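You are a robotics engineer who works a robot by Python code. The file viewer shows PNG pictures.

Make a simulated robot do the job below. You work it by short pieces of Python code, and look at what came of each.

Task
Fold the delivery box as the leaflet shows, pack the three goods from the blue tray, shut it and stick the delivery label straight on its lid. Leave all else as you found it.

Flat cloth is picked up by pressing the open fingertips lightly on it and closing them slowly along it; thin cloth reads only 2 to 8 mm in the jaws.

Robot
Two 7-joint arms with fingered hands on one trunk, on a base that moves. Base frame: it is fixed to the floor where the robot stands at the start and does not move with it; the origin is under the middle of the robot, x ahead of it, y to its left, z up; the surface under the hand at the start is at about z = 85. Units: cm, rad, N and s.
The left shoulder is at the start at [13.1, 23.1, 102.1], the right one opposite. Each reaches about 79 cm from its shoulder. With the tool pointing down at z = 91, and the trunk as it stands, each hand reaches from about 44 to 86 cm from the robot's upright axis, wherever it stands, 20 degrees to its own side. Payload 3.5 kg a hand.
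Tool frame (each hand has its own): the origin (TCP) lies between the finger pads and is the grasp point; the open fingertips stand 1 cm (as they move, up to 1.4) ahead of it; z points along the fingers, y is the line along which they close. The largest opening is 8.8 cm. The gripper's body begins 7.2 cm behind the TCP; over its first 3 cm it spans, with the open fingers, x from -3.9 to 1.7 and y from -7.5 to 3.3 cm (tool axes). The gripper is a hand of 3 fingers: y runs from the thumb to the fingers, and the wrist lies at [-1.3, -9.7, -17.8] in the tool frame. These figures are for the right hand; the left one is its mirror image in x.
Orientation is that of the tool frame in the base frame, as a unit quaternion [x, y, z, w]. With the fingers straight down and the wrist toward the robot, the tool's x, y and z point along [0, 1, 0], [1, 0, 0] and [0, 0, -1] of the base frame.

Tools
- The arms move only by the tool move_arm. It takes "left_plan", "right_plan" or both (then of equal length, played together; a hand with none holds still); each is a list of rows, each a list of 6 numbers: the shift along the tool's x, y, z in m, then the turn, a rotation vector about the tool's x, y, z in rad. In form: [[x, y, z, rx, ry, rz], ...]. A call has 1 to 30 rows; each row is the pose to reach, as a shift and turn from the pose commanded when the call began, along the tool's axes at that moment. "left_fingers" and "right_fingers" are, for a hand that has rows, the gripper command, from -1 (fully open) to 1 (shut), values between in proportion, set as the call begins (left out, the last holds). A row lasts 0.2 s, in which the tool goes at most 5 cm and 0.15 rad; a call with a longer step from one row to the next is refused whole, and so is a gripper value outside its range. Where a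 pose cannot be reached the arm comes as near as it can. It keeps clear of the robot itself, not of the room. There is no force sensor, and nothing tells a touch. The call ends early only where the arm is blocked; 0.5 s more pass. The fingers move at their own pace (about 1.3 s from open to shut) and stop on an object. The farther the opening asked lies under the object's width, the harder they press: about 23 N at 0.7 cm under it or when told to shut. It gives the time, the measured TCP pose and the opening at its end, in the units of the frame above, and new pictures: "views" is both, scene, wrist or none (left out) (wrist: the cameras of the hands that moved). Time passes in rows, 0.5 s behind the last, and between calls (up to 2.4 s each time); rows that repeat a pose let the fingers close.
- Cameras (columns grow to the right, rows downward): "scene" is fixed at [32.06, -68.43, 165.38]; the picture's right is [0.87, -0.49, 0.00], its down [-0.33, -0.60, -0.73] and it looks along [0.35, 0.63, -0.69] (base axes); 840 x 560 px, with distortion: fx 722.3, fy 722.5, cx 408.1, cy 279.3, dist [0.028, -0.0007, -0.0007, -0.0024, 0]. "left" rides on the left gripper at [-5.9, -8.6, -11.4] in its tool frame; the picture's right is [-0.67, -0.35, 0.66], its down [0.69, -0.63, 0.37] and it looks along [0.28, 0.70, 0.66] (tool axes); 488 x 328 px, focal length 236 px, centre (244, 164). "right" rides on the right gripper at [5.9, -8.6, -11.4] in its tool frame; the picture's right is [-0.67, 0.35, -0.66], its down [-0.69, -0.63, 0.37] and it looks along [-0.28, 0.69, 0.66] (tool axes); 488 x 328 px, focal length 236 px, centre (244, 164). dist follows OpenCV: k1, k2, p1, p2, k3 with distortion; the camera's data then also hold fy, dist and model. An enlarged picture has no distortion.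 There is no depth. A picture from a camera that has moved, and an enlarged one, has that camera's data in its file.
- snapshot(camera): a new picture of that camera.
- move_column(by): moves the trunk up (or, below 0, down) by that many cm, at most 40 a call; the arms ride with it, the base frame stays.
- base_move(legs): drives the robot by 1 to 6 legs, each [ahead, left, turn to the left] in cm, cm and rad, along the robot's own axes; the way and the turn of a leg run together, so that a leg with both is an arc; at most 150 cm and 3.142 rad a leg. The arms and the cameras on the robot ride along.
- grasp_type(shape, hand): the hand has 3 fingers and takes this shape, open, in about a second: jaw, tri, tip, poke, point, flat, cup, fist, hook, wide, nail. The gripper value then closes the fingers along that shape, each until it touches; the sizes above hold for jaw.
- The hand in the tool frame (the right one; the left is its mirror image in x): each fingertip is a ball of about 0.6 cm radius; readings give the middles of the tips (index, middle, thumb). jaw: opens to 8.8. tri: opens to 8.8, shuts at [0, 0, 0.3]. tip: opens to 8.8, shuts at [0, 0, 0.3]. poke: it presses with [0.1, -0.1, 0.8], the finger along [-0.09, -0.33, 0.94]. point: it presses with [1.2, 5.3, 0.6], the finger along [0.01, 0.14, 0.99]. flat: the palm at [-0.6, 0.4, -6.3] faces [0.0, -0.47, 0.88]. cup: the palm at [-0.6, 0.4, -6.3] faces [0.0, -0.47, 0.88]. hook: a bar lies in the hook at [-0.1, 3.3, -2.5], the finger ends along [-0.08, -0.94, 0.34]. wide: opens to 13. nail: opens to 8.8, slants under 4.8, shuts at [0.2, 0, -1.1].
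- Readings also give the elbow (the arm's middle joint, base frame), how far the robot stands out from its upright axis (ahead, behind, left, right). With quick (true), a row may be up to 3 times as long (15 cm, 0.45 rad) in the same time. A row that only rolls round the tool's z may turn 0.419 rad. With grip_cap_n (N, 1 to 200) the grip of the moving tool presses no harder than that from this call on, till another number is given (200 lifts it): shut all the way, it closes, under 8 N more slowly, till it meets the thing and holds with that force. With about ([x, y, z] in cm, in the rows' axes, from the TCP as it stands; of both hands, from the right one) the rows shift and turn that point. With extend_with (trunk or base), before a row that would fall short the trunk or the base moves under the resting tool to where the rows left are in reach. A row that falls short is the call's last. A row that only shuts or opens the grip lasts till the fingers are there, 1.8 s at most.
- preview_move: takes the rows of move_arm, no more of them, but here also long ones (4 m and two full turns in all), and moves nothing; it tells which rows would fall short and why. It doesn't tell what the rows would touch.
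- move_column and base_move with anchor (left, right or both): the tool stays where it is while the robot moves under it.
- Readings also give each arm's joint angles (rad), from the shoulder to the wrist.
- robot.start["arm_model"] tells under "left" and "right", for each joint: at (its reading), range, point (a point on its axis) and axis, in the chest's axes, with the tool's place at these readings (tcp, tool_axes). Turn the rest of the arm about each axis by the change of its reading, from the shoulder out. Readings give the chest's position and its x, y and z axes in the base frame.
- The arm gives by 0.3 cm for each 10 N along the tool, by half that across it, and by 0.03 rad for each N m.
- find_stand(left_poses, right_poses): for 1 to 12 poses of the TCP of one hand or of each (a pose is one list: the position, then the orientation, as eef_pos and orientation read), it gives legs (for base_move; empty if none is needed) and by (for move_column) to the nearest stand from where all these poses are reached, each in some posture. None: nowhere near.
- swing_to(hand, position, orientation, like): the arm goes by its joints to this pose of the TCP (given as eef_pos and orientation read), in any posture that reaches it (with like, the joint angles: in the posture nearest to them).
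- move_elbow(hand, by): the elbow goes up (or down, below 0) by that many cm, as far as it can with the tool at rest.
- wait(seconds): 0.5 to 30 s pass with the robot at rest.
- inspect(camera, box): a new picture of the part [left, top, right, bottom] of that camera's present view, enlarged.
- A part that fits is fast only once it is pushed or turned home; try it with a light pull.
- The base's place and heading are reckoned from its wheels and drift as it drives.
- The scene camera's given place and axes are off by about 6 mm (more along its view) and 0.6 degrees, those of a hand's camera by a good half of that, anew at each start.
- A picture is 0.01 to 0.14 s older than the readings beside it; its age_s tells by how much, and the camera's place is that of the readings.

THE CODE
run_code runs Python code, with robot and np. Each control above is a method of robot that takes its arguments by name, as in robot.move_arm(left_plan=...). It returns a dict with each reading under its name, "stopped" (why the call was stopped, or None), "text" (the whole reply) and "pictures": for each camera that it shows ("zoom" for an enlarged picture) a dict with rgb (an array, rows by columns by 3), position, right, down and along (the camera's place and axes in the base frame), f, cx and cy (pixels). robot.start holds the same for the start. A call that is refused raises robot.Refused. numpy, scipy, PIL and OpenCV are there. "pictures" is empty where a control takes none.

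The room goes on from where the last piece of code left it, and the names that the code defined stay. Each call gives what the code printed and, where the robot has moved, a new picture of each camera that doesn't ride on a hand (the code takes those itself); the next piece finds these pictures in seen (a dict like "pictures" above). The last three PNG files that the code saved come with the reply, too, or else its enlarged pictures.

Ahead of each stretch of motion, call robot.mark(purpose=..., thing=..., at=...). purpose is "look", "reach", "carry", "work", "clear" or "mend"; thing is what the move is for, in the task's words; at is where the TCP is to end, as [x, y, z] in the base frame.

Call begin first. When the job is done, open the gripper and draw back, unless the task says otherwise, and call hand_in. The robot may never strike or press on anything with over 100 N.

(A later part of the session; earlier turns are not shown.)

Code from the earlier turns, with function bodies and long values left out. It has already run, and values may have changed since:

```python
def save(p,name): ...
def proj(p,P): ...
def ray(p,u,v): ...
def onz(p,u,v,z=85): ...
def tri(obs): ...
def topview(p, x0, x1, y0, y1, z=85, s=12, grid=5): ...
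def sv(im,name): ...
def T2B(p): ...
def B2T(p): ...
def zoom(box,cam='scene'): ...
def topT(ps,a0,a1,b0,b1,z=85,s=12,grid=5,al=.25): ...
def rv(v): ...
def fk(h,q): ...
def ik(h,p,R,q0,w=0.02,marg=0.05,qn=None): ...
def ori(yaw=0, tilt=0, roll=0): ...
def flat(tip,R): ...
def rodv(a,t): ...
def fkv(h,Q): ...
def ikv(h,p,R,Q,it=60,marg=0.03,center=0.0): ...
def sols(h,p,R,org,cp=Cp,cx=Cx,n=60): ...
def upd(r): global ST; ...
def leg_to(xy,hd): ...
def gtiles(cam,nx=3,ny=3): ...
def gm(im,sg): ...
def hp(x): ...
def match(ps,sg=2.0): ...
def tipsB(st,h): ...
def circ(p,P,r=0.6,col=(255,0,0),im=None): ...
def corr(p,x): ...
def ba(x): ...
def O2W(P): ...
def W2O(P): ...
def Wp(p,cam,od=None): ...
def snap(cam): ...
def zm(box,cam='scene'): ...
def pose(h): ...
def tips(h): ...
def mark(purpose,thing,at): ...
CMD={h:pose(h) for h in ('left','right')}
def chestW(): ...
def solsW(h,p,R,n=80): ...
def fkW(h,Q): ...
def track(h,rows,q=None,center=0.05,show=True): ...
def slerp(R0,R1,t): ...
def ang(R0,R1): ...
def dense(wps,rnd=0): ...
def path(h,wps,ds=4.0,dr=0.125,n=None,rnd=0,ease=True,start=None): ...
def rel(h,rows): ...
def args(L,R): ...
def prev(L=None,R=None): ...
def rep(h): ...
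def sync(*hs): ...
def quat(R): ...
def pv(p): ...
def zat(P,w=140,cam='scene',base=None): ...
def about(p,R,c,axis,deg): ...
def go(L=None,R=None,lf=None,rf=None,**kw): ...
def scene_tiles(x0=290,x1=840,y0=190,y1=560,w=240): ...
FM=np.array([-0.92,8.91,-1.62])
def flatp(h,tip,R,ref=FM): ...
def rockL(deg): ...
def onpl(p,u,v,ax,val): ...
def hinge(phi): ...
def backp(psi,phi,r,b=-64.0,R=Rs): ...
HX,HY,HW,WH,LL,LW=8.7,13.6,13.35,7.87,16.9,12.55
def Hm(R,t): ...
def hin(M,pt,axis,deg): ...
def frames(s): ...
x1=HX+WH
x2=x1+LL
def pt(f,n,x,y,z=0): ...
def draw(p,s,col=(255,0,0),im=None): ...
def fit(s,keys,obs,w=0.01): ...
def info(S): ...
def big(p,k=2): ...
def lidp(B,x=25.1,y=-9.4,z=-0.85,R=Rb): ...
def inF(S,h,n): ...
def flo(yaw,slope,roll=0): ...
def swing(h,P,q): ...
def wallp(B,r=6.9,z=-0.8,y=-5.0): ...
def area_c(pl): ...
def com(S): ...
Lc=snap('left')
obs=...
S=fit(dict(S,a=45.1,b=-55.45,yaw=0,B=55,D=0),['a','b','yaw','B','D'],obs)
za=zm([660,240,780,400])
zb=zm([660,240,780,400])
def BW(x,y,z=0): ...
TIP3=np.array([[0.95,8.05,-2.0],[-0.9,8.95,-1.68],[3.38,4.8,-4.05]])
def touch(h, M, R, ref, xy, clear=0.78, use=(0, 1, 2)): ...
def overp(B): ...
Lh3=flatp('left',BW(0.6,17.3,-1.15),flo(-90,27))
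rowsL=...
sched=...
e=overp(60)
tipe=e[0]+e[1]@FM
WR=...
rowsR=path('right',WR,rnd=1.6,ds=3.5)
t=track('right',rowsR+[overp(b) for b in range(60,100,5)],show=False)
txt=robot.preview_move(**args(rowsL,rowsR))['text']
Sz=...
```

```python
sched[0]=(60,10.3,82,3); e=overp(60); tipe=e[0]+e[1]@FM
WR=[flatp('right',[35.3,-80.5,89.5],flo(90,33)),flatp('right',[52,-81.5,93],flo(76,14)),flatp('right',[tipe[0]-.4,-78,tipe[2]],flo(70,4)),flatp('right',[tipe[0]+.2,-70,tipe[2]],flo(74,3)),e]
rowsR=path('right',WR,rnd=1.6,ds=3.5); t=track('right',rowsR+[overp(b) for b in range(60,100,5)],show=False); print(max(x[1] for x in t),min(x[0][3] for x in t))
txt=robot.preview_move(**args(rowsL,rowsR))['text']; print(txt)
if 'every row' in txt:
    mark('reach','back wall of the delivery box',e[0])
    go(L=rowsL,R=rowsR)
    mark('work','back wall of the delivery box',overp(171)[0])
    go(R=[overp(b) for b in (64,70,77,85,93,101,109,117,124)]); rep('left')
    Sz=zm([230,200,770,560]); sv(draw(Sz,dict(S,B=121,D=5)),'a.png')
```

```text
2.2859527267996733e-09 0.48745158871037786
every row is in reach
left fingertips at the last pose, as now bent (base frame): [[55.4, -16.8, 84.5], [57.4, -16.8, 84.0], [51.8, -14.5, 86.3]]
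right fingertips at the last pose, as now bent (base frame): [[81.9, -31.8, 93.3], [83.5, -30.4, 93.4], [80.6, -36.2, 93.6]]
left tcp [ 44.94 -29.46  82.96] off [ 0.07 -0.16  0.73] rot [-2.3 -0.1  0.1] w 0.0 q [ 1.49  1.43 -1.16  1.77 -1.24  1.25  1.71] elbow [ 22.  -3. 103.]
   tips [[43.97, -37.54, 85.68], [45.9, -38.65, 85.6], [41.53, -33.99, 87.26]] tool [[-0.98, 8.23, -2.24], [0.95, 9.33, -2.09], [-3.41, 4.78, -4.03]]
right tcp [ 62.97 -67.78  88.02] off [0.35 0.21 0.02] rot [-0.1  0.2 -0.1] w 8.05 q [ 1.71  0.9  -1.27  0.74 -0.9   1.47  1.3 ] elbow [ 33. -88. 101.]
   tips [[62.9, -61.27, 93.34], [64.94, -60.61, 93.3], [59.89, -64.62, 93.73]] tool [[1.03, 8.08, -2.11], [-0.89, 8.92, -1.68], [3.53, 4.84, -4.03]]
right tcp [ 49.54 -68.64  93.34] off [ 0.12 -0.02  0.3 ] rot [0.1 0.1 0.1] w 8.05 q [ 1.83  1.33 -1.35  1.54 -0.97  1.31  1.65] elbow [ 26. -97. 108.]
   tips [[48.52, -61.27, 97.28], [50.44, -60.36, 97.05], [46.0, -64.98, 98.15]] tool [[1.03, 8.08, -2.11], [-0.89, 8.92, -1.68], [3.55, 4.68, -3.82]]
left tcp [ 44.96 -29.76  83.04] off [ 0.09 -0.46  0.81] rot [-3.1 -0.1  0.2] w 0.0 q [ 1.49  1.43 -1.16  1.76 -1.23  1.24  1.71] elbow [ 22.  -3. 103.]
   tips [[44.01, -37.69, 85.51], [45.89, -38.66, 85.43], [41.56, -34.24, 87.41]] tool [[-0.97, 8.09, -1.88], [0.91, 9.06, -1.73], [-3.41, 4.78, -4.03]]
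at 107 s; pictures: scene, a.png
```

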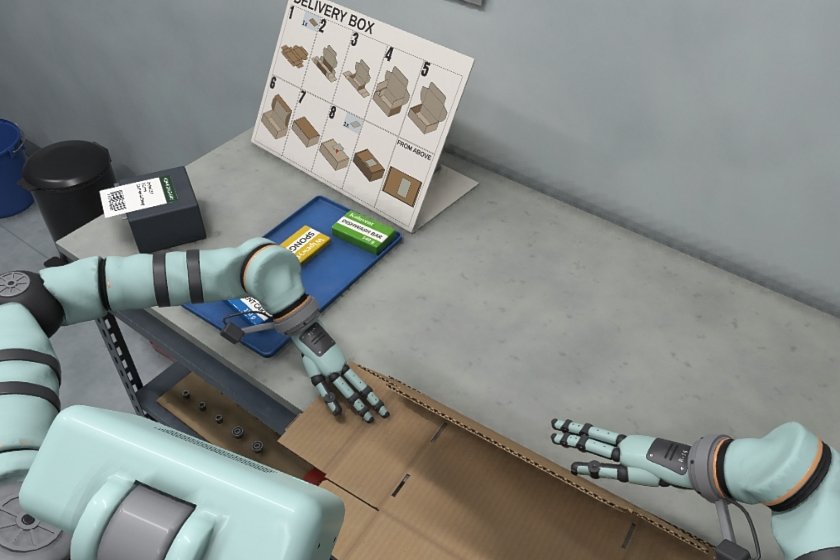

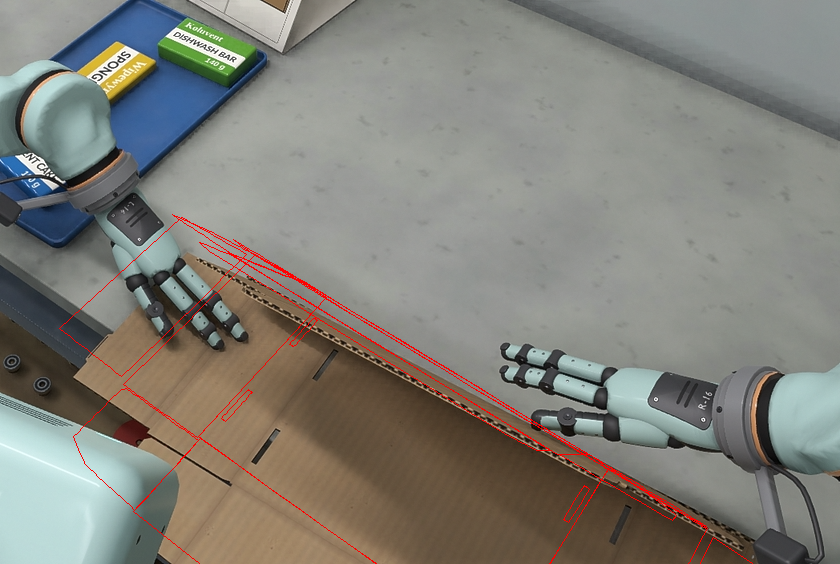

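```python
Lc=snap('left'); Rc=snap('right')
obs=[(Sz,'base',6.3,12.97,334,350),(Sz,'base',2.85,12.97,315,380),(Sz,'base',-2.85,12.97,277,431),(Sz,'base',-6.3,12.97,254,462),(Sz,'base',6.3,-12.97,630,506),(Sz,'base',2.85,-12.97,612,540),(Sz,'IL',-8.05,30,72,378),(Sz,'base',-HX,HW,231,485),(Sz,'DL',30.3,19.55,197,259)]
S1_=fit(dict(S,b=-60,B=124,D=0),['a','b','yaw','B'],obs)
sv(draw(Sz,S1_),'a.png'); sv(big(draw(Lc,S1_)),'b.png'); sv(big(draw(Rc,S1_)),'c.png'); info(S1_); print(com(S1_))
```

```text
{'a': 44.69, 'b': -59.22, 'yaw': 4.68, 'B': 124.16} res mm [1.4 0.6 0.6 1.  1.5 1.  0.4 1.1 0.8]
corner (-8.7, 13.6) [ 34.907 -46.374  85.17 ]
corner (-8.7, -13.6) [ 37.125 -73.483  85.17 ]
corner (8.7, 13.6) [ 52.249 -44.954  85.17 ]
corner (8.7, -13.6) [ 54.467 -72.064  85.17 ]
left in base [[1.08, 21.51, 0.34], [2.88, 20.39, 0.26], [-1.08, 25.15, 2.24]]
right in base [[3.65, -2.36, 12.11], [5.64, -1.6, 11.88], [0.84, -5.84, 12.98]]
right in B [[21.56, -2.36, -2.62], [20.25, -1.6, -4.14], [23.86, -5.84, -0.78]]
[ 43.231 -59.338  90.622]
at 107 s; pictures: a.png, b.png, c.png
```

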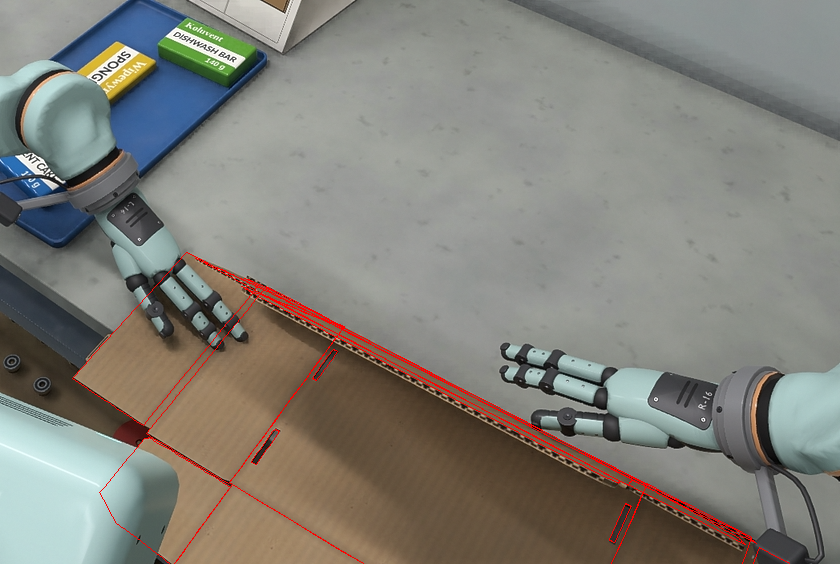

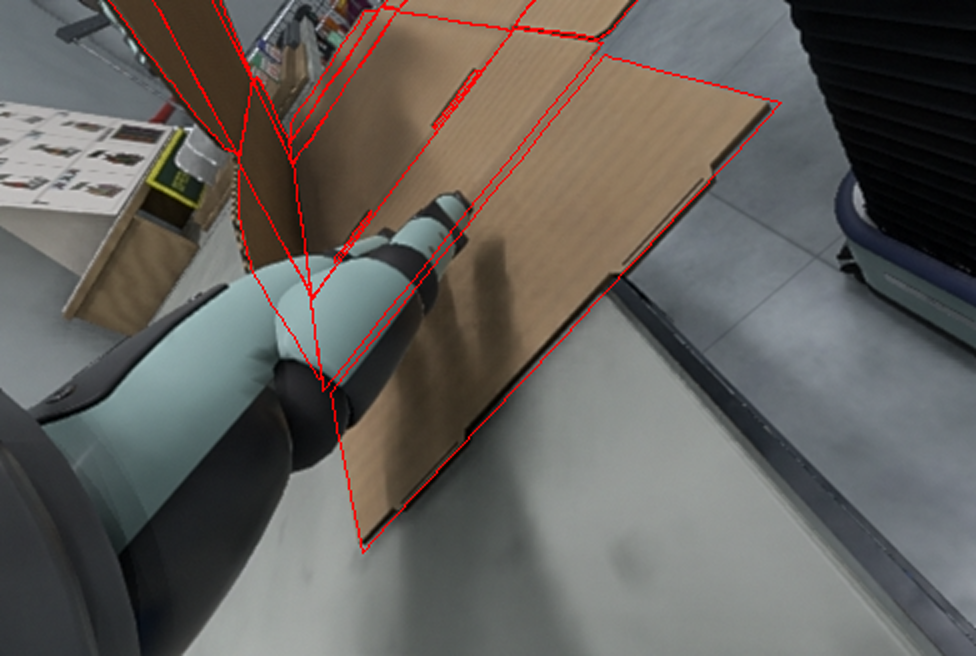

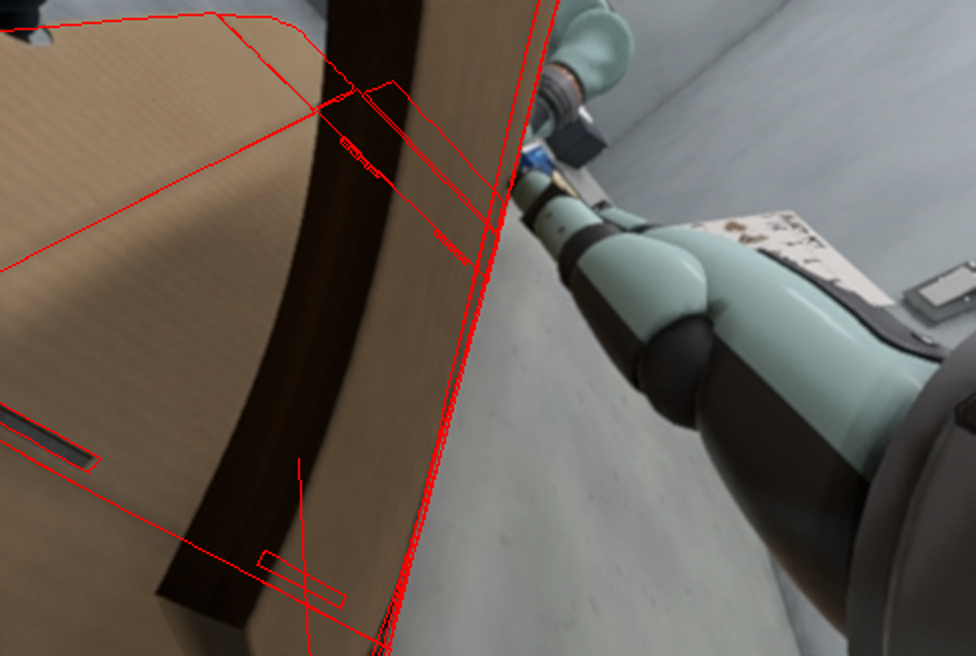

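```python
S=S1_
rows=path('right',[overp(126)],ds=1.5,ease=False)+[overp(b) for b in (131,137,143,149,155,160,164,167,170,171)]
mark('work','back wall of the delivery box',rows[-1][0])
go(R=rows); rep('left')
Sz=zm([230,200,770,560]); Lc=snap('left'); Rc=snap('right'); T_=dict(S,B=170,D=5); sv(draw(Sz,T_),'a.png'); sv(big(draw(Lc,T_)),'b.png'); sv(big(draw(Rc,T_)),'c.png')
```

```text
right tcp [ 47.07 -72.58  85.43] off [-0.17  0.06  1.29] rot [ 4.6  0.2 -0.1] w 0.02 q [ 1.65  1.39 -1.36  1.59 -0.95  1.3   1.42] elbow [ 24. -99. 104.]
   tips [[45.4, -64.86, 89.99], [47.43, -63.89, 89.72], [43.26, -69.21, 90.06]] tool [[1.04, 8.64, -2.73], [-1.06, 9.37, -2.28], [3.52, 4.59, -3.72]]
left tcp [ 44.84 -29.64  83.32] off [-0.04 -0.34  1.09] rot [-3.1 -0.6  0.3] w 0.0 q [ 1.49  1.43 -1.16  1.75 -1.23  1.24  1.7 ] elbow [ 22.  -3. 103.]
   tips [[43.96, -37.41, 85.68], [45.82, -38.38, 85.6], [41.41, -34.13, 87.66]] tool [[-0.9, 7.92, -1.79], [0.96, 8.89, -1.62], [-3.41, 4.78, -4.03]]
at 110 s; pictures: scene, a.png, b.png, c.png
```

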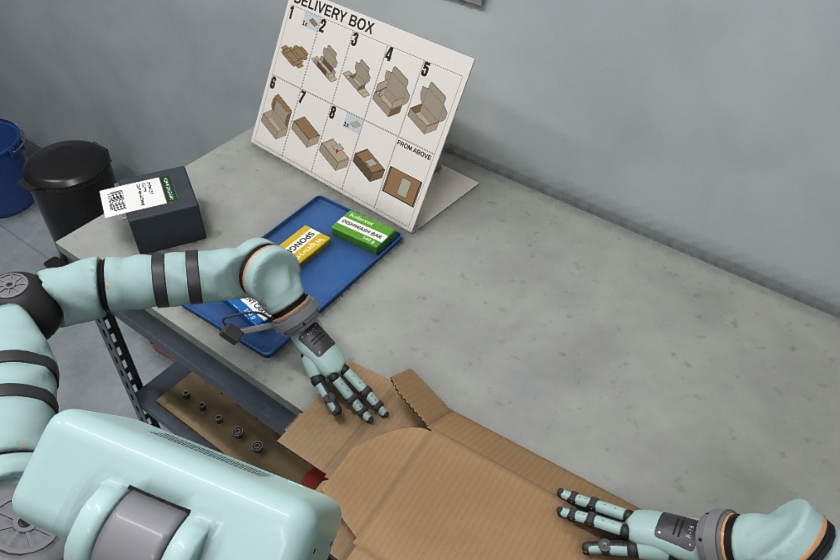

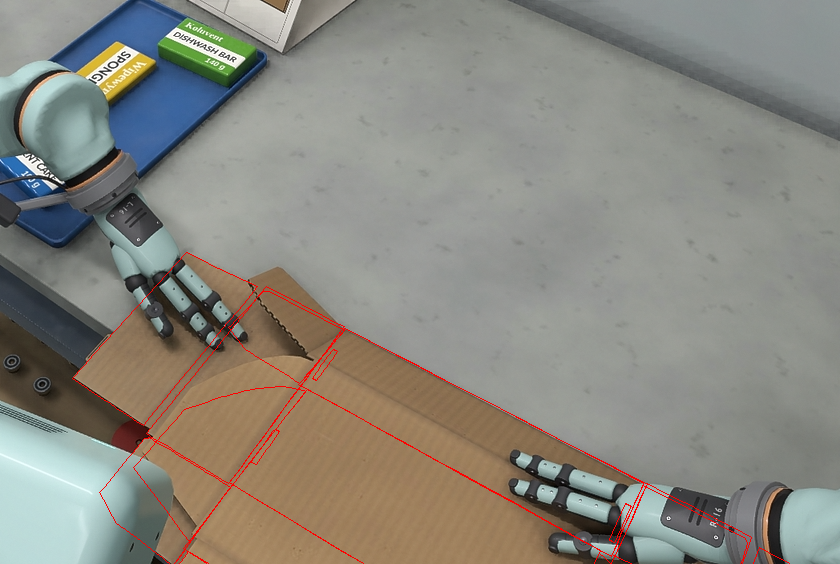

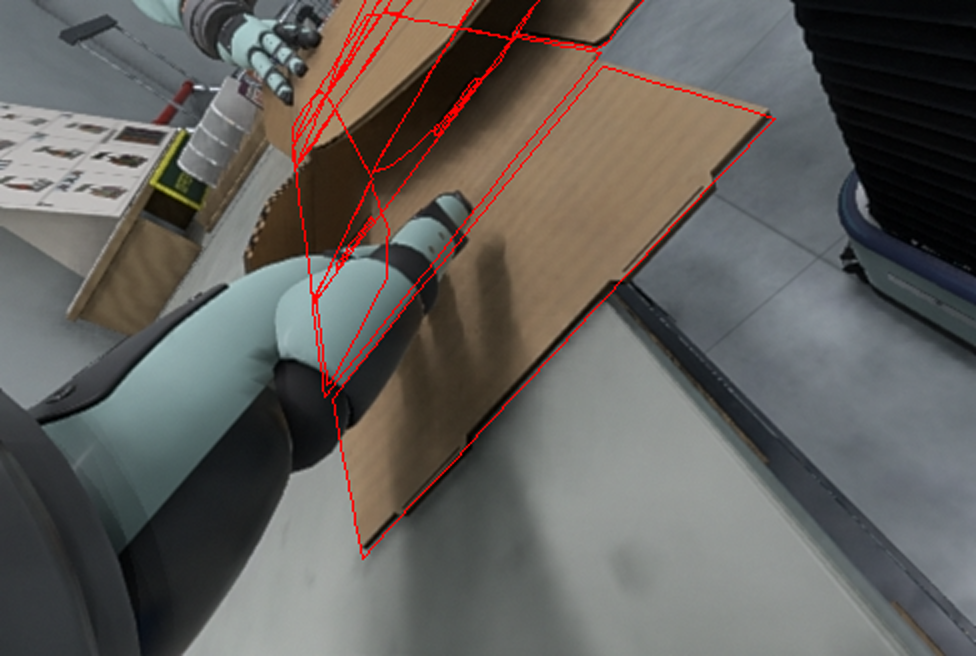

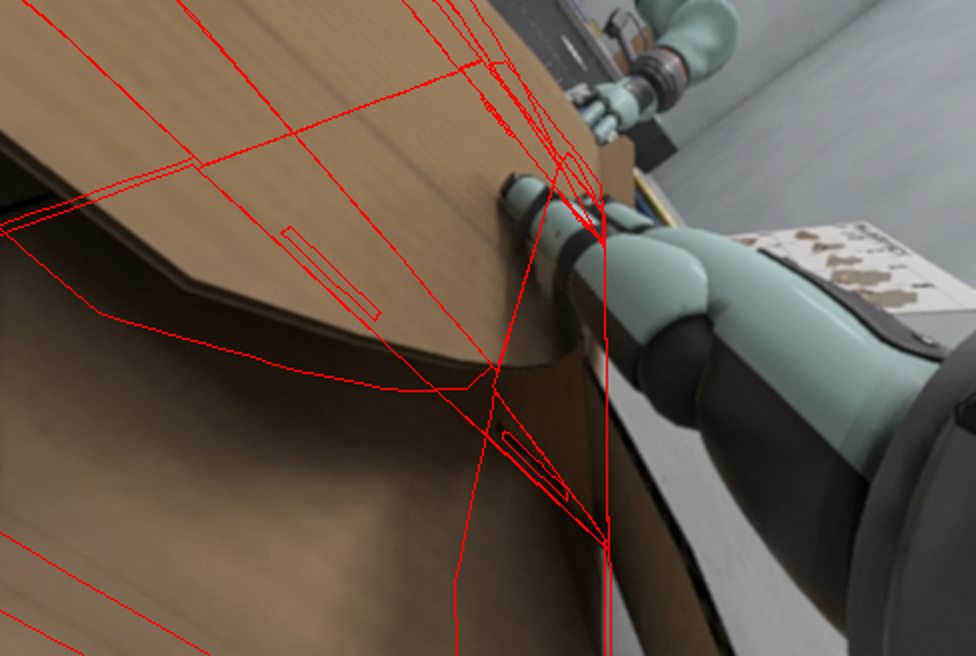

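```python
sched[0]=(60,10.3,85,3); sched[1]=(70,11.5,86,3); sched[2]=(82,14,88,3)
rows=[overp(b) for b in (165,157,149,141,132,122,112,102,92,84,77,71,66,63)]
t=track('right',rows,show=False); print(max(x[1] for x in t),min(x[0][3] for x in t))
mark('clear','back wall of the delivery box',rows[-1][0])
go(R=rows); rep('left')
Sz=zm([260,170,800,560]); Lc=snap('left'); Rc=snap('right'); T_=dict(S,B=72,D=0); sv(draw(Sz,T_),'a.png'); sv(big(Lc),'b.png'); sv(big(Rc),'c.png')
```

```text
1.6362762096495977 0.09479800994366427
STOP None ['right hand out of reach, approached as far as the arm can: row 13 (row 13: the arm is stretched; short by 1.3 cm and 0.0 rad)']
right tcp [ 62.01 -69.9   90.41] off [-1.01  0.15  1.8 ] rot [ 0.2 -0.2  0.7] w 8.05 q [ 1.82  0.75 -1.41  0.32 -0.99  1.96  0.91] elbow [ 35. -83. 102.]
   tips [[60.85, -63.49, 95.74], [62.81, -62.58, 95.74], [58.42, -67.34, 96.04]] tool [[1.07, 8.09, -2.07], [-0.91, 8.89, -1.68], [3.54, 4.77, -3.98]]
left tcp [ 44.98 -29.77  83.27] off [ 0.11 -0.46  1.04] rot [-3.1 -0.6 -0. ] w 0.0 q [ 1.49  1.43 -1.16  1.77 -1.22  1.24  1.71] elbow [ 22.  -3. 103.]
   tips [[43.96, -37.65, 85.95], [45.8, -38.51, 85.57], [41.52, -34.24, 87.61]] tool [[-0.99, 8.06, -2.1], [0.85, 8.89, -1.64], [-3.41, 4.78, -4.03]]
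at 114 s; pictures: scene, a.png, b.png, c.png
```

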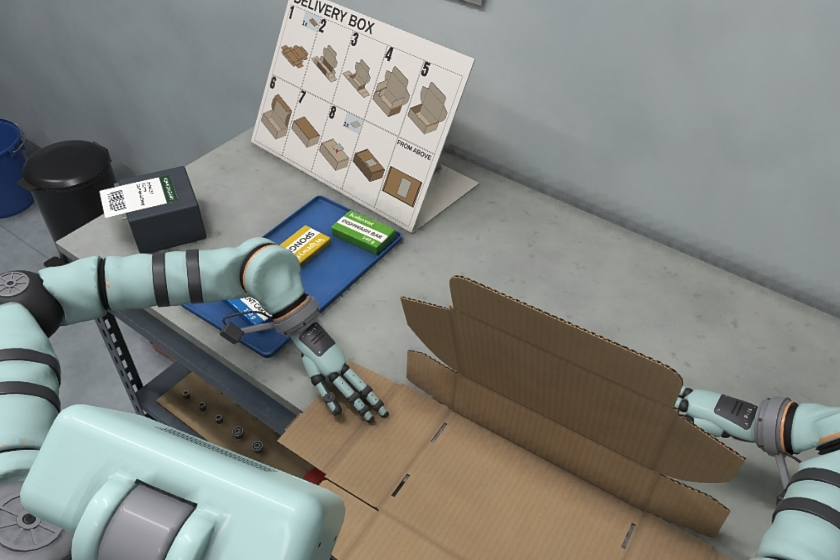

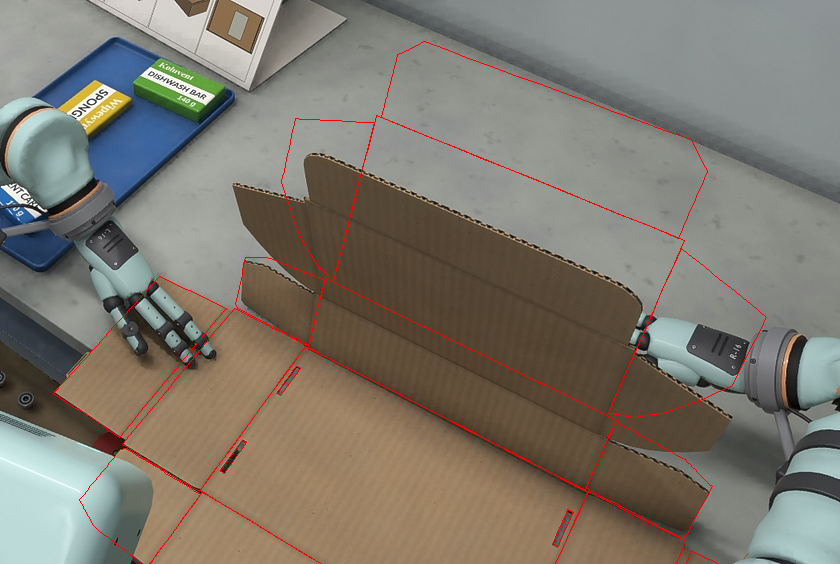

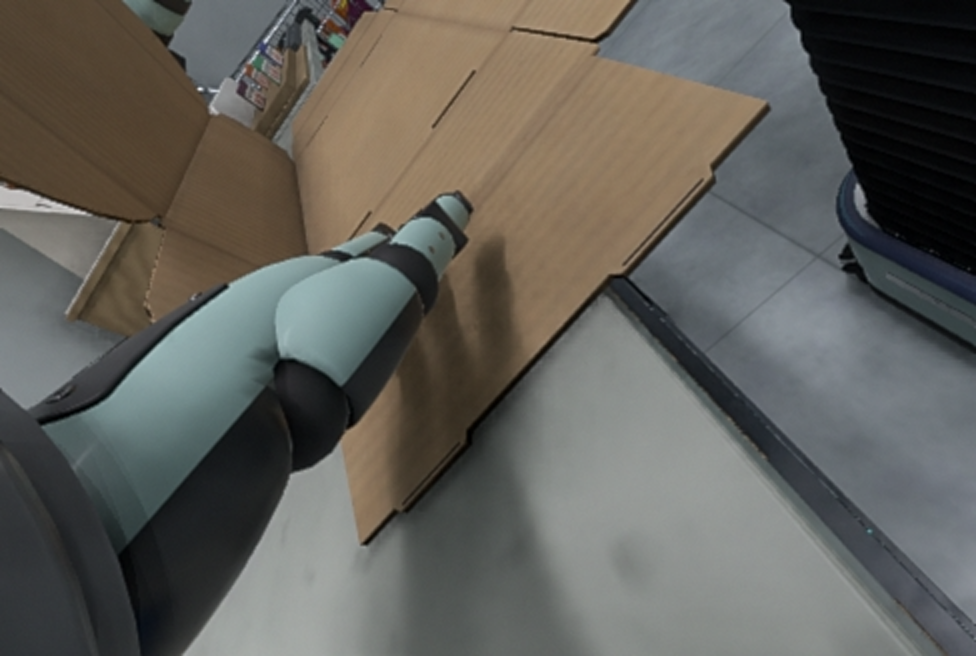

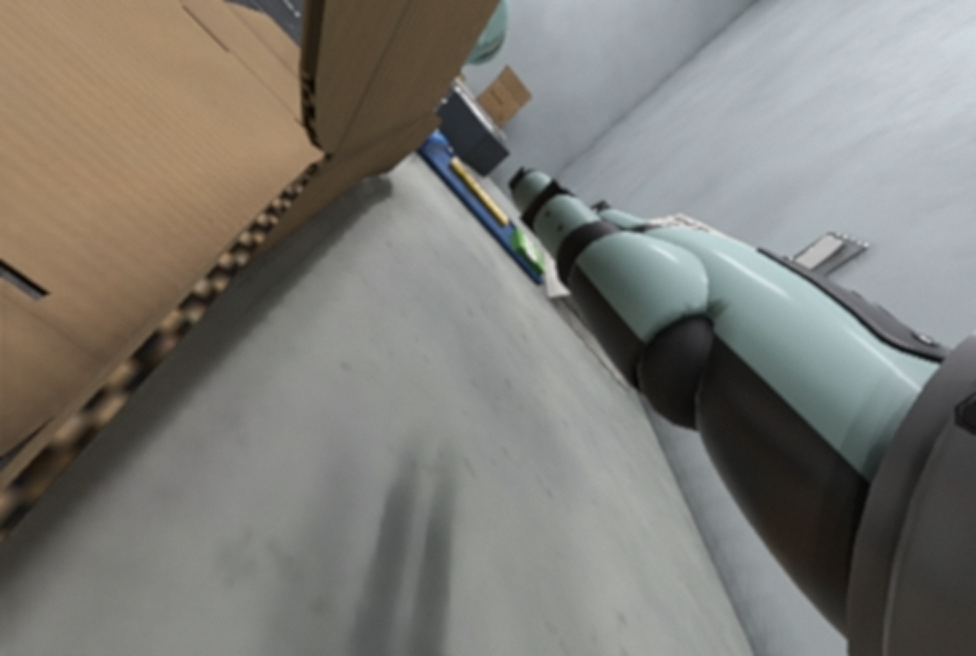

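```python
sync('right')
obs=[(Sz,'base',6.3,12.97,298,368),(Sz,'base',-6.3,12.97,222,473),(Sz,'base',6.3,-12.97,570,511),(Sz,'base',2.85,-12.97,556,545),(Sz,'IL',-8.05,30,53,394),(Sz,'base',-HX,HW,200,492),
(Sz,'D',x1,LW,320,294),(Sz,'D',x1,-LW,606,437),(Sz,'D',x2,LW,305,199),(Sz,'D',x2,-LW,636,346),(Sz,'DR',30.3,-19.55,731,418),(Sz,'DL',30.3,19.55,233,185),(Sz,'BL',14.8,21.5,244,262),(Sz,'BR',14.8,-21.5,711,492),
(Lc,'D',x1,LW,162/2,217/2),(Lc,'D',x1,-LW,210/2,113/2),(Lc,'BL',14.8,21.5,148/2,315/2),(Rc,'D',x1,-LW,325/2,152/2)]
S=fit(dict(S,B=92,D=5),['a','b','yaw','B','D','BL','BR'],obs); print(com(S))
sv(draw(Sz,S),'a.png'); sv(np.hstack([draw(Lc,S),draw(Rc,S)]),'b.png')
```

```text
{'a': 44.62, 'b': -59.27, 'yaw': 4.53, 'B': 89.62, 'D': 14.74, 'BL': -7.66, 'BR': -8.95} res mm [ 0.7  0.3  1.2  1.1  0.8  2.   3.8  5.9  1.3  2.   1.8  1.4  1.6  0.5  1.9  3.6 15.5  2.7]
[ 46.01  -59.154  91.647]
at 114 s; pictures: a.png, b.png
```

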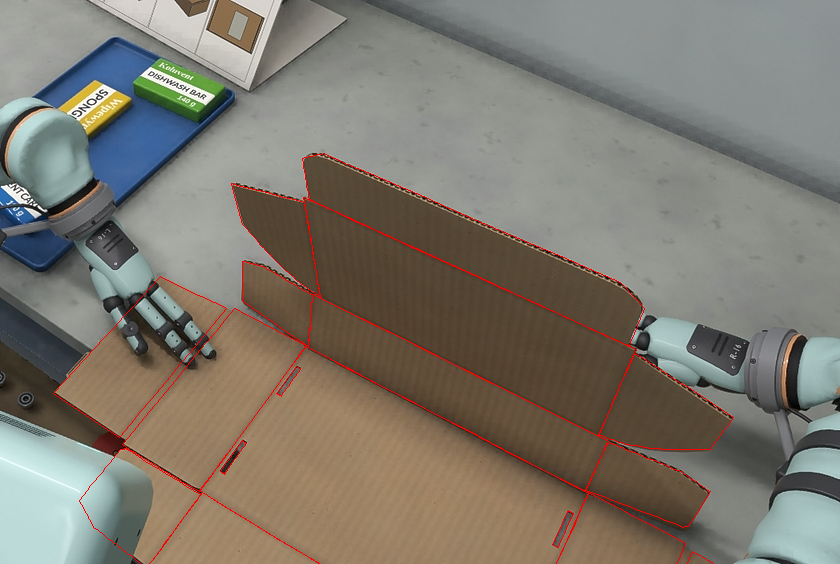

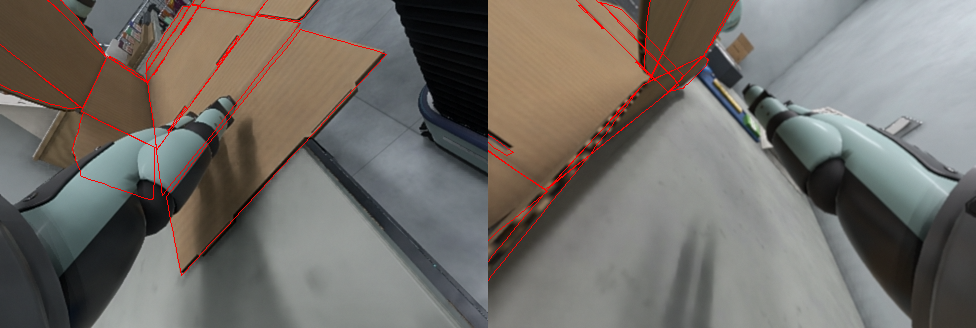

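```python
c=np.array([45.0,-38.0,85.6]); p1,R1_=about(*CMD['left'],c,[0,0,1],-5.5); Ld=(p1+[2.4,6.8,.2],R1_)
mark('mend','delivery box blank',Ld[0])
go(L=path('left',[Ld],ds=1.3))
sv(topT(scene_tiles(260),22,92,-90,-15,z=85.17,s=13),'a.png')
```

```text
left tcp [ 48.08 -23.02  83.29] off [-0.03 -0.49  0.86] rot [-2.7 -0.3 -0.6] w 0.0 q [ 1.52  1.4  -1.19  1.46 -1.23  1.54  1.28] elbow [ 23.  -4. 103.]
   tips [[46.23, -30.77, 85.91], [48.16, -31.85, 85.53], [44.17, -27.13, 87.59]] tool [[-0.99, 8.06, -2.1], [1.04, 8.9, -1.64], [-3.41, 4.78, -4.03]]
at 116 s; pictures: scene, a.png
```

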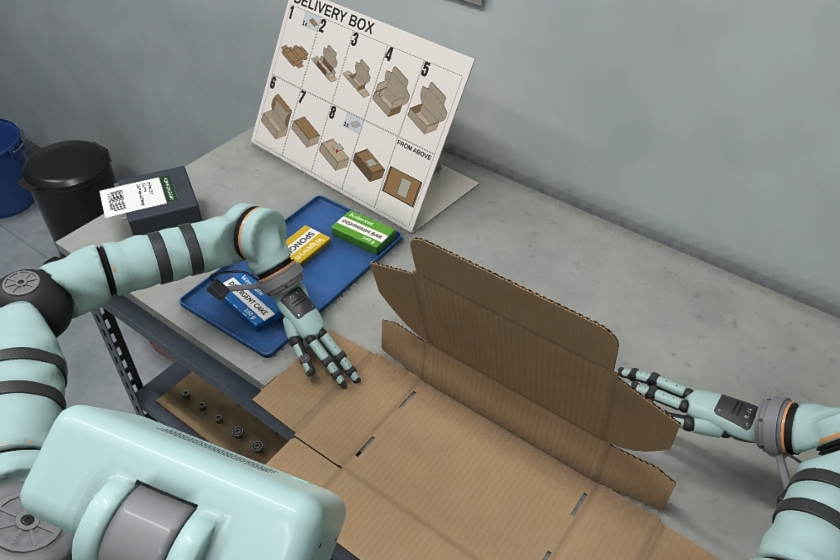

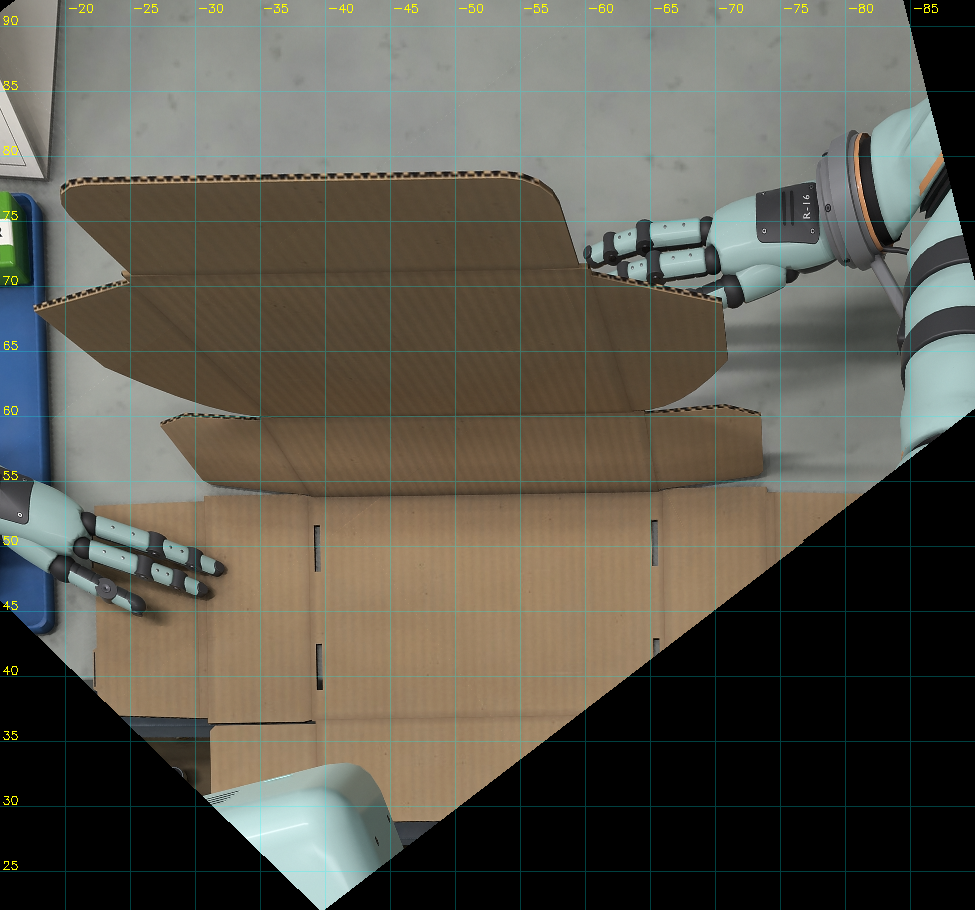

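```python
S.update(a=45.42,b=-52.35,yaw=0.8,BL=-8,BR=-9)
def press(h,P,R,depth,steps=(1.3,.6,0)):
    e=flatp(h,np.array(P)+[0,0,0.58-depth],R); return [(e[0]+[0,0,d*depth/1.5],R) for d in steps]
RLh=flo(-77,40)
holdF=press('left',BW(4.6,-1),RLh,1.35)
up=(CMD['left'][0]+[0,0,3.5],CMD['left'][1])
rowsL=[(CMD['left'][0]+[0,0,d],CMD['left'][1]) for d in (1.2,2.6)]+path('left',[up,flatp('left',BW(3.8,8,4),flo(-82,35)),flatp('left',BW(4.6,-1,3),RLh),flatp('left',BW(4.6,-1,1.3),RLh)],rnd=1.2,ds=3.5,start=(CMD['left'][0]+[0,0,2.6],CMD['left'][1]))+holdF
schF=np.array([(-15,6.6,86,2),(20,6.6,86,4),(60,6.6,85,10),(100,6.6,84,20),(130,6.6,84,28),(160,6.6,84,32)])
def frontp(F):
    r,yw,sl=[np.interp(F,schF[:,0],schF[:,i]) for i in (1,2,3)]
    return touch('right',frames(dict(S,F=F))['F'],flo(yw+S['yaw'],sl),1,(-HX-r,-8.3),use=(1,))
WR=[flatp('right',[60,-77,95.5],flo(76,6)),flatp('right',[47,-77,93],flo(82,8)),flatp('right',[27,-67.5,89],flo(92,6)),flatp('right',[26.8,-66,82.6],flo(92,2)),frontp(-12)]
rowsR=path('right',WR,rnd=1.5,ds=4); print(len(rowsL),len(rowsR))
track('left',rowsL,show=4); t=track('right',rowsR+[frontp(x) for x in range(0,152,15)],show=3); prev(rowsL,rowsR)
```

```text
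13 17
0 [ 1.55  1.38 -1.21  1.44 -1.28  1.57  1.3 ] err 0.00 elbow [ 23.  -4. 103.] wrist [ 50. -13. 101.]
4 [ 1.69  1.33 -1.21  1.66 -1.4   1.42  1.85] err 0.00 elbow [ 25.  -6. 105.] wrist [ 48. -22. 106.]
8 [ 1.89  1.   -1.31  1.68 -1.67  1.36  2.48] err 0.00 elbow [ 31. -14. 107.] wrist [ 47. -38. 107.]
12 [ 1.83  0.98 -1.32  1.69 -1.71  1.3   2.51] err 0.00 elbow [ 32. -14. 105.] wrist [ 47. -39. 104.]
0 [ 1.79  0.85 -1.37  0.47 -0.97  1.86  0.99] err 0.00 elbow [ 33. -86. 102.] wrist [ 62. -88. 103.]
3 [ 1.66  1.25 -1.3   0.89 -0.9   1.63  1.19] err 0.00 elbow [ 27. -96. 103.] wrist [ 55. -99. 103.]
6 [ 1.47  1.62 -1.24  1.45 -0.78  1.43  1.23] err 0.00 elbow [  17. -102.  105.] wrist [  46. -100.  102.]
9 [ 1.33  1.87 -1.23  1.93 -0.61  1.19  1.19] err 0.00 elbow [  11. -104.  108.] wrist [ 37. -96. 100.]
12 [ 1.23  2.03 -1.28  2.32 -0.48  0.96  1.1 ] err 0.00 elbow [   7. -104.  111.] wrist [ 29. -91.  97.]
15 [ 1.16  1.74 -1.36  2.32 -0.42  0.59  1.15] err 0.00 elbow [  13. -104.  105.] wrist [ 29. -86.  89.]
18 [ 1.26  1.78 -1.33  2.38 -0.51  0.56  1.39] err 0.00 elbow [  13. -104.  106.] wrist [ 29. -84.  93.]
21 [ 1.45  1.81 -1.25  2.36 -0.78  0.71  1.8 ] err 0.00 elbow [  13. -104.  108.] wrist [ 32. -84. 100.]
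24 [ 1.64  1.66 -1.21  2.19 -1.13  1.    2.11] err 0.00 elbow [  17. -102.  108.] wrist [ 36. -81. 106.]
27 [ 1.74  1.49 -1.27  2.02 -1.35  1.19  2.15] err 0.00 elbow [  22. -100.  107.] wrist [ 41. -79. 106.]
every row is in reach
left fingertips at the last pose, as now bent (base frame): [[65.2, -29.6, 85.0], [67.2, -29.0, 84.4], [61.6, -28.6, 87.6]]
right fingertips at the last pose, as now bent (base frame): [[50.6, -45.2, 82.9], [52.1, -43.7, 82.9], [49.5, -49.6, 83.2]]
at 116 s; pictures: scene
```

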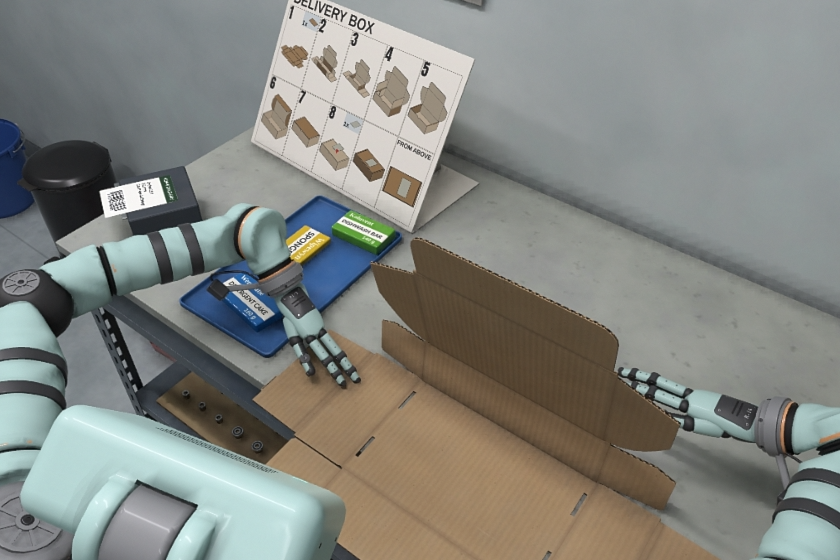

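```python
mark('reach','front wall of the delivery box',rowsR[-1][0])
go(L=rowsL,R=rowsR)
Sz=zm([230,200,770,560]); Lc=snap('left'); Rc=snap('right'); sv(draw(Sz,S),'a.png'); sv(np.hstack([draw(Lc,S),draw(Rc,S)]),'b.png')
```

```text
left tcp [ 47.27 -44.93  85.22] off [ 0.17 -0.26  0.57] rot [-2.1 -0.6  0.1] w 0.0 q [ 1.84  1.   -1.32  1.72 -1.68  1.26  2.53] elbow [ 31. -14. 105.]
   tips [[48.28, -53.22, 85.89], [50.33, -53.86, 85.61], [45.16, -50.96, 88.38]] tool [[-0.89, 8.07, -2.07], [0.96, 9.19, -1.97], [-3.41, 4.78, -4.03]]
right tcp [ 29.19 -68.25  77.37] off [-0.05 -0.14 -0.24] rot [-0.1  0.   0.1] w 8.05 q [ 1.32  1.72 -1.52  2.34 -0.36  0.51  1.16] elbow [  14. -104.  105.]
   tips [[28.46, -61.82, 82.76], [30.49, -61.04, 82.75], [25.94, -65.41, 82.99]] tool [[1.07, 8.09, -2.07], [-0.91, 8.89, -1.68], [3.4, 4.85, -3.9]]
at 120 s; pictures: scene, a.png, b.png
```

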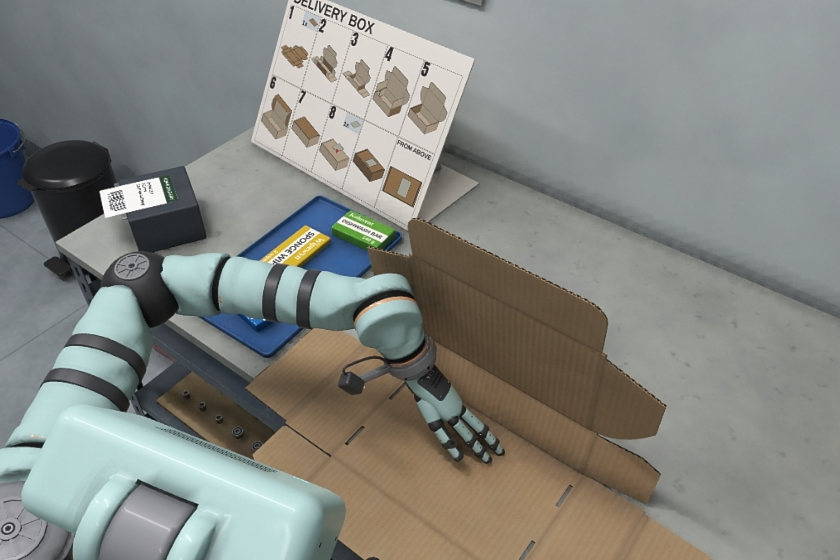

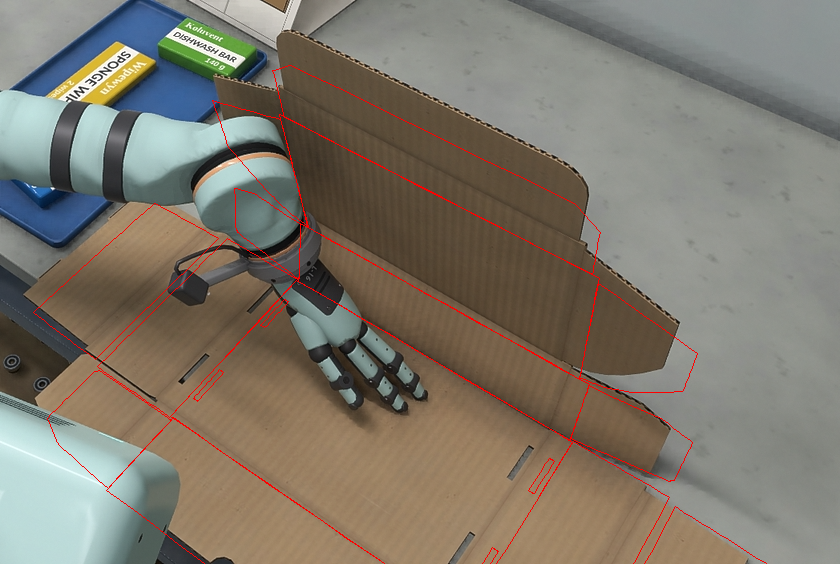

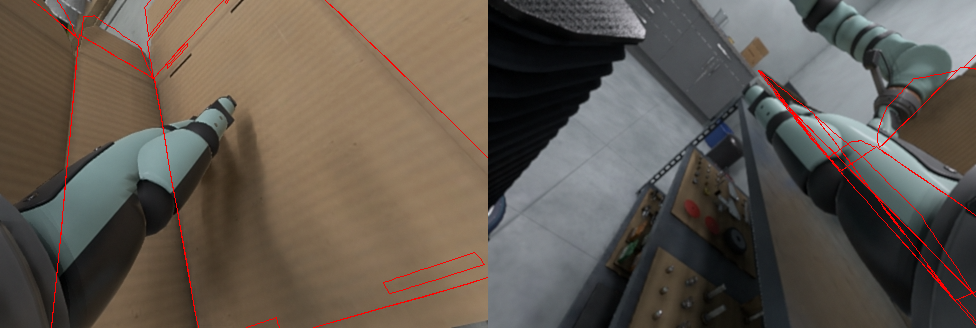

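```python
obs=[(Sz,'base',-2.85,12.97,206,355),(Sz,'base',-6.3,12.97,181,382),(Sz,'base',2.85,12.97,249,312),(Sz,'base',6.3,-12.97,531,447),(Sz,'base',2.85,-12.97,510,478),(Sz,'base',-2.85,-12.97,472,534),(Sz,'IL',-8.05,30,24,293),(Sz,'base',-HX,HW,157,400),
(Sz,'D',x1,-LW,572,365),(Sz,'D',x2,LW,277,88),(Sz,'D',x2,-LW,586,245),(Sz,'DR',30.3,-19.55,679,323),(Sz,'DL',30.3,19.55,214,76),(Sz,'BR',14.8,-21.5,670,429),(Lc,'base',6.3,-12.97,172,76),(Lc,'base',2.85,-12.97,190,55)]
S=fit(S,['a','b','yaw','B','D','BR'],obs); print(inF(S,'right','base'),inF(S,'left','base'))
sv(draw(Sz,S),'a.png'); sv(big(draw(Rc,S)),'b.png'); sv(big(Rc),'c.png')
```

```text
{'a': 45.65, 'b': -50.41, 'yaw': -0.45, 'B': 84.57, 'D': 16.21, 'BR': -8.07} res mm [1.2 0.5 0.6 0.5 0.9 0.4 1.4 0.6 7.6 1.6 1.1 0.9 1.1 1.2 2.5 1. ]
[[-17.09 -11.55  -2.41]
 [-15.08 -10.76  -2.42]
 [-19.59 -15.16  -2.18]] [[ 2.66 -2.79  0.72]
 [ 4.71 -3.42  0.44]
 [-0.48 -0.56  3.21]]
at 120 s; pictures: a.png, b.png, c.png
```

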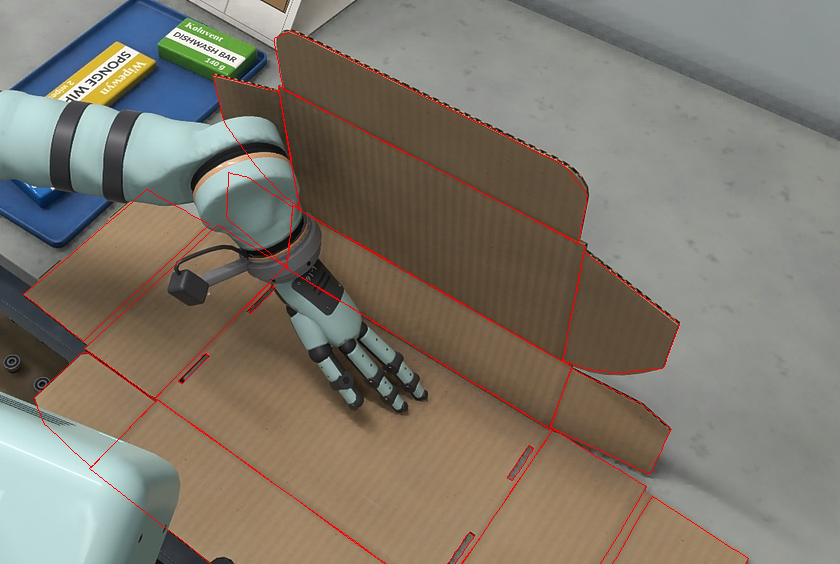

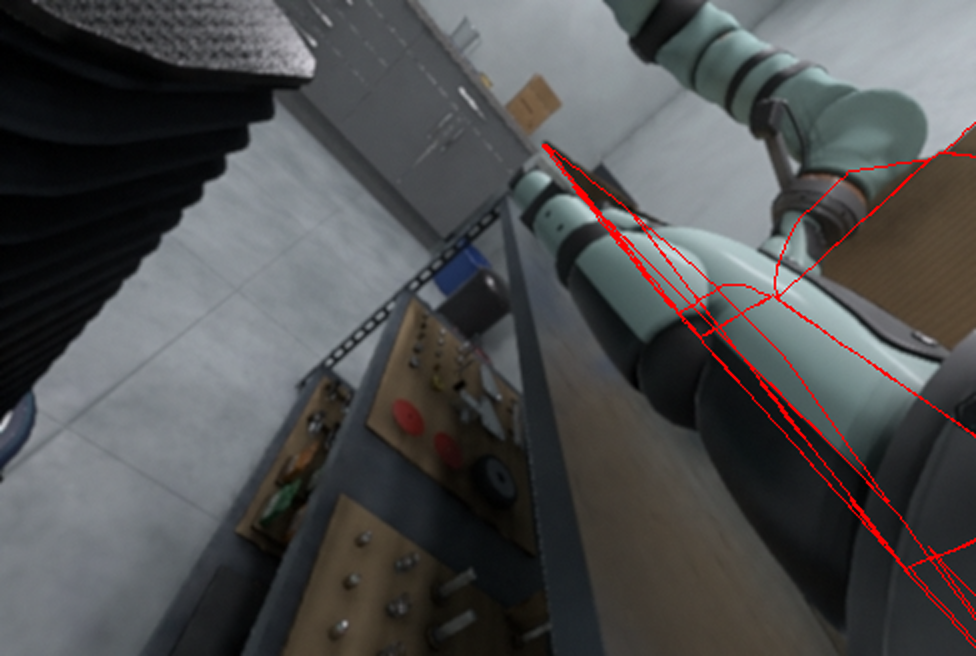

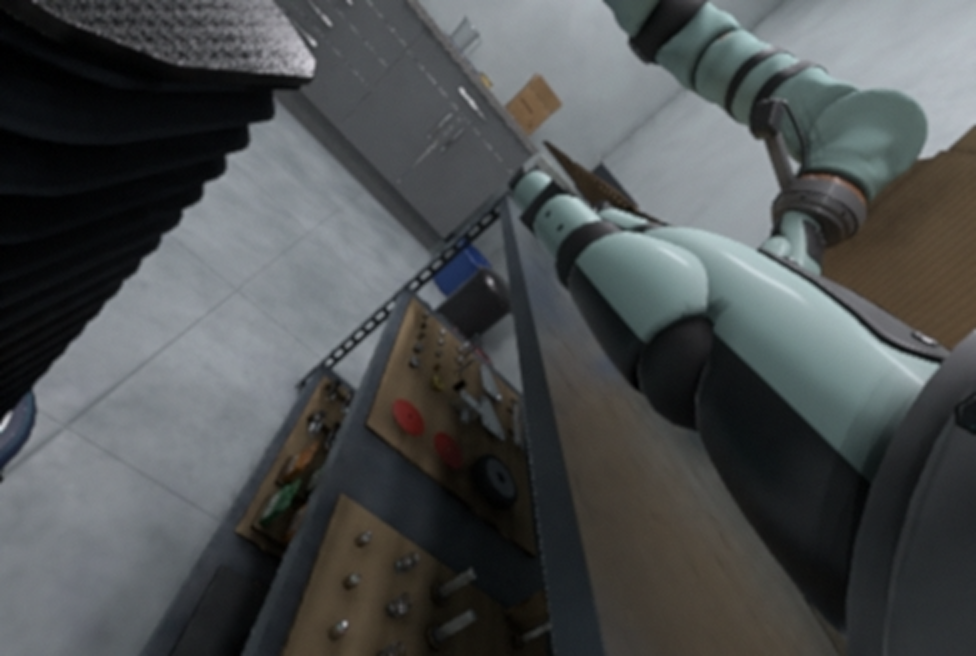

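```python
def frontp(F):
    r,yw,sl=[np.interp(F,schF[:,0],schF[:,i]) for i in (1,2,3)]
    return touch('right',frames(dict(S,F=F))['F'],flo(yw+S['yaw'],sl),1,(-HX-r,-9.3),use=(1,))
rows=[frontp(x) for x in (-6,2,11,21,32,44,56,68,80,92,104,115,125,134,141,146)]
mark('work','front wall of the delivery box',rows[-1][0])
go(R=rows); rep('left')
Sz=zm([230,200,770,560]); Lc=snap('left'); Rc=snap('right'); T_=dict(S,F=146); sv(draw(Sz,T_),'a.png'); sv(np.hstack([draw(Lc,T_),draw(Rc,T_)]),'b.png')
```

```text
right tcp [ 39.22 -68.78  87.94] off [-0.78 -0.26 -0.21] rot [-0.2 -0.2  2.9] w 0.0 q [ 1.94  1.52 -1.51  2.08 -1.26  1.08  2.15] elbow [ 21. -99. 110.]
   tips [[38.48, -60.6, 89.6], [39.3, -60.22, 88.83], [36.13, -63.58, 91.64]] tool [[1.24, 8.05, -1.98], [0.45, 8.51, -1.23], [3.4, 4.85, -3.9]]
left tcp [ 47.81 -44.95  85.87] off [ 0.71 -0.28  1.22] rot [-3.6 -2.   2.4] w 8.06 q [ 1.83  1.01 -1.31  1.72 -1.7   1.23  2.58] elbow [ 31. -13. 105.]
   tips [[48.83, -53.04, 86.64], [51.98, -53.03, 86.19], [45.92, -50.87, 88.98]] tool [[-1.15, 7.88, -1.89], [1.88, 8.77, -1.51], [-3.34, 4.72, -3.86]]
at 124 s; pictures: scene, a.png, b.png
```

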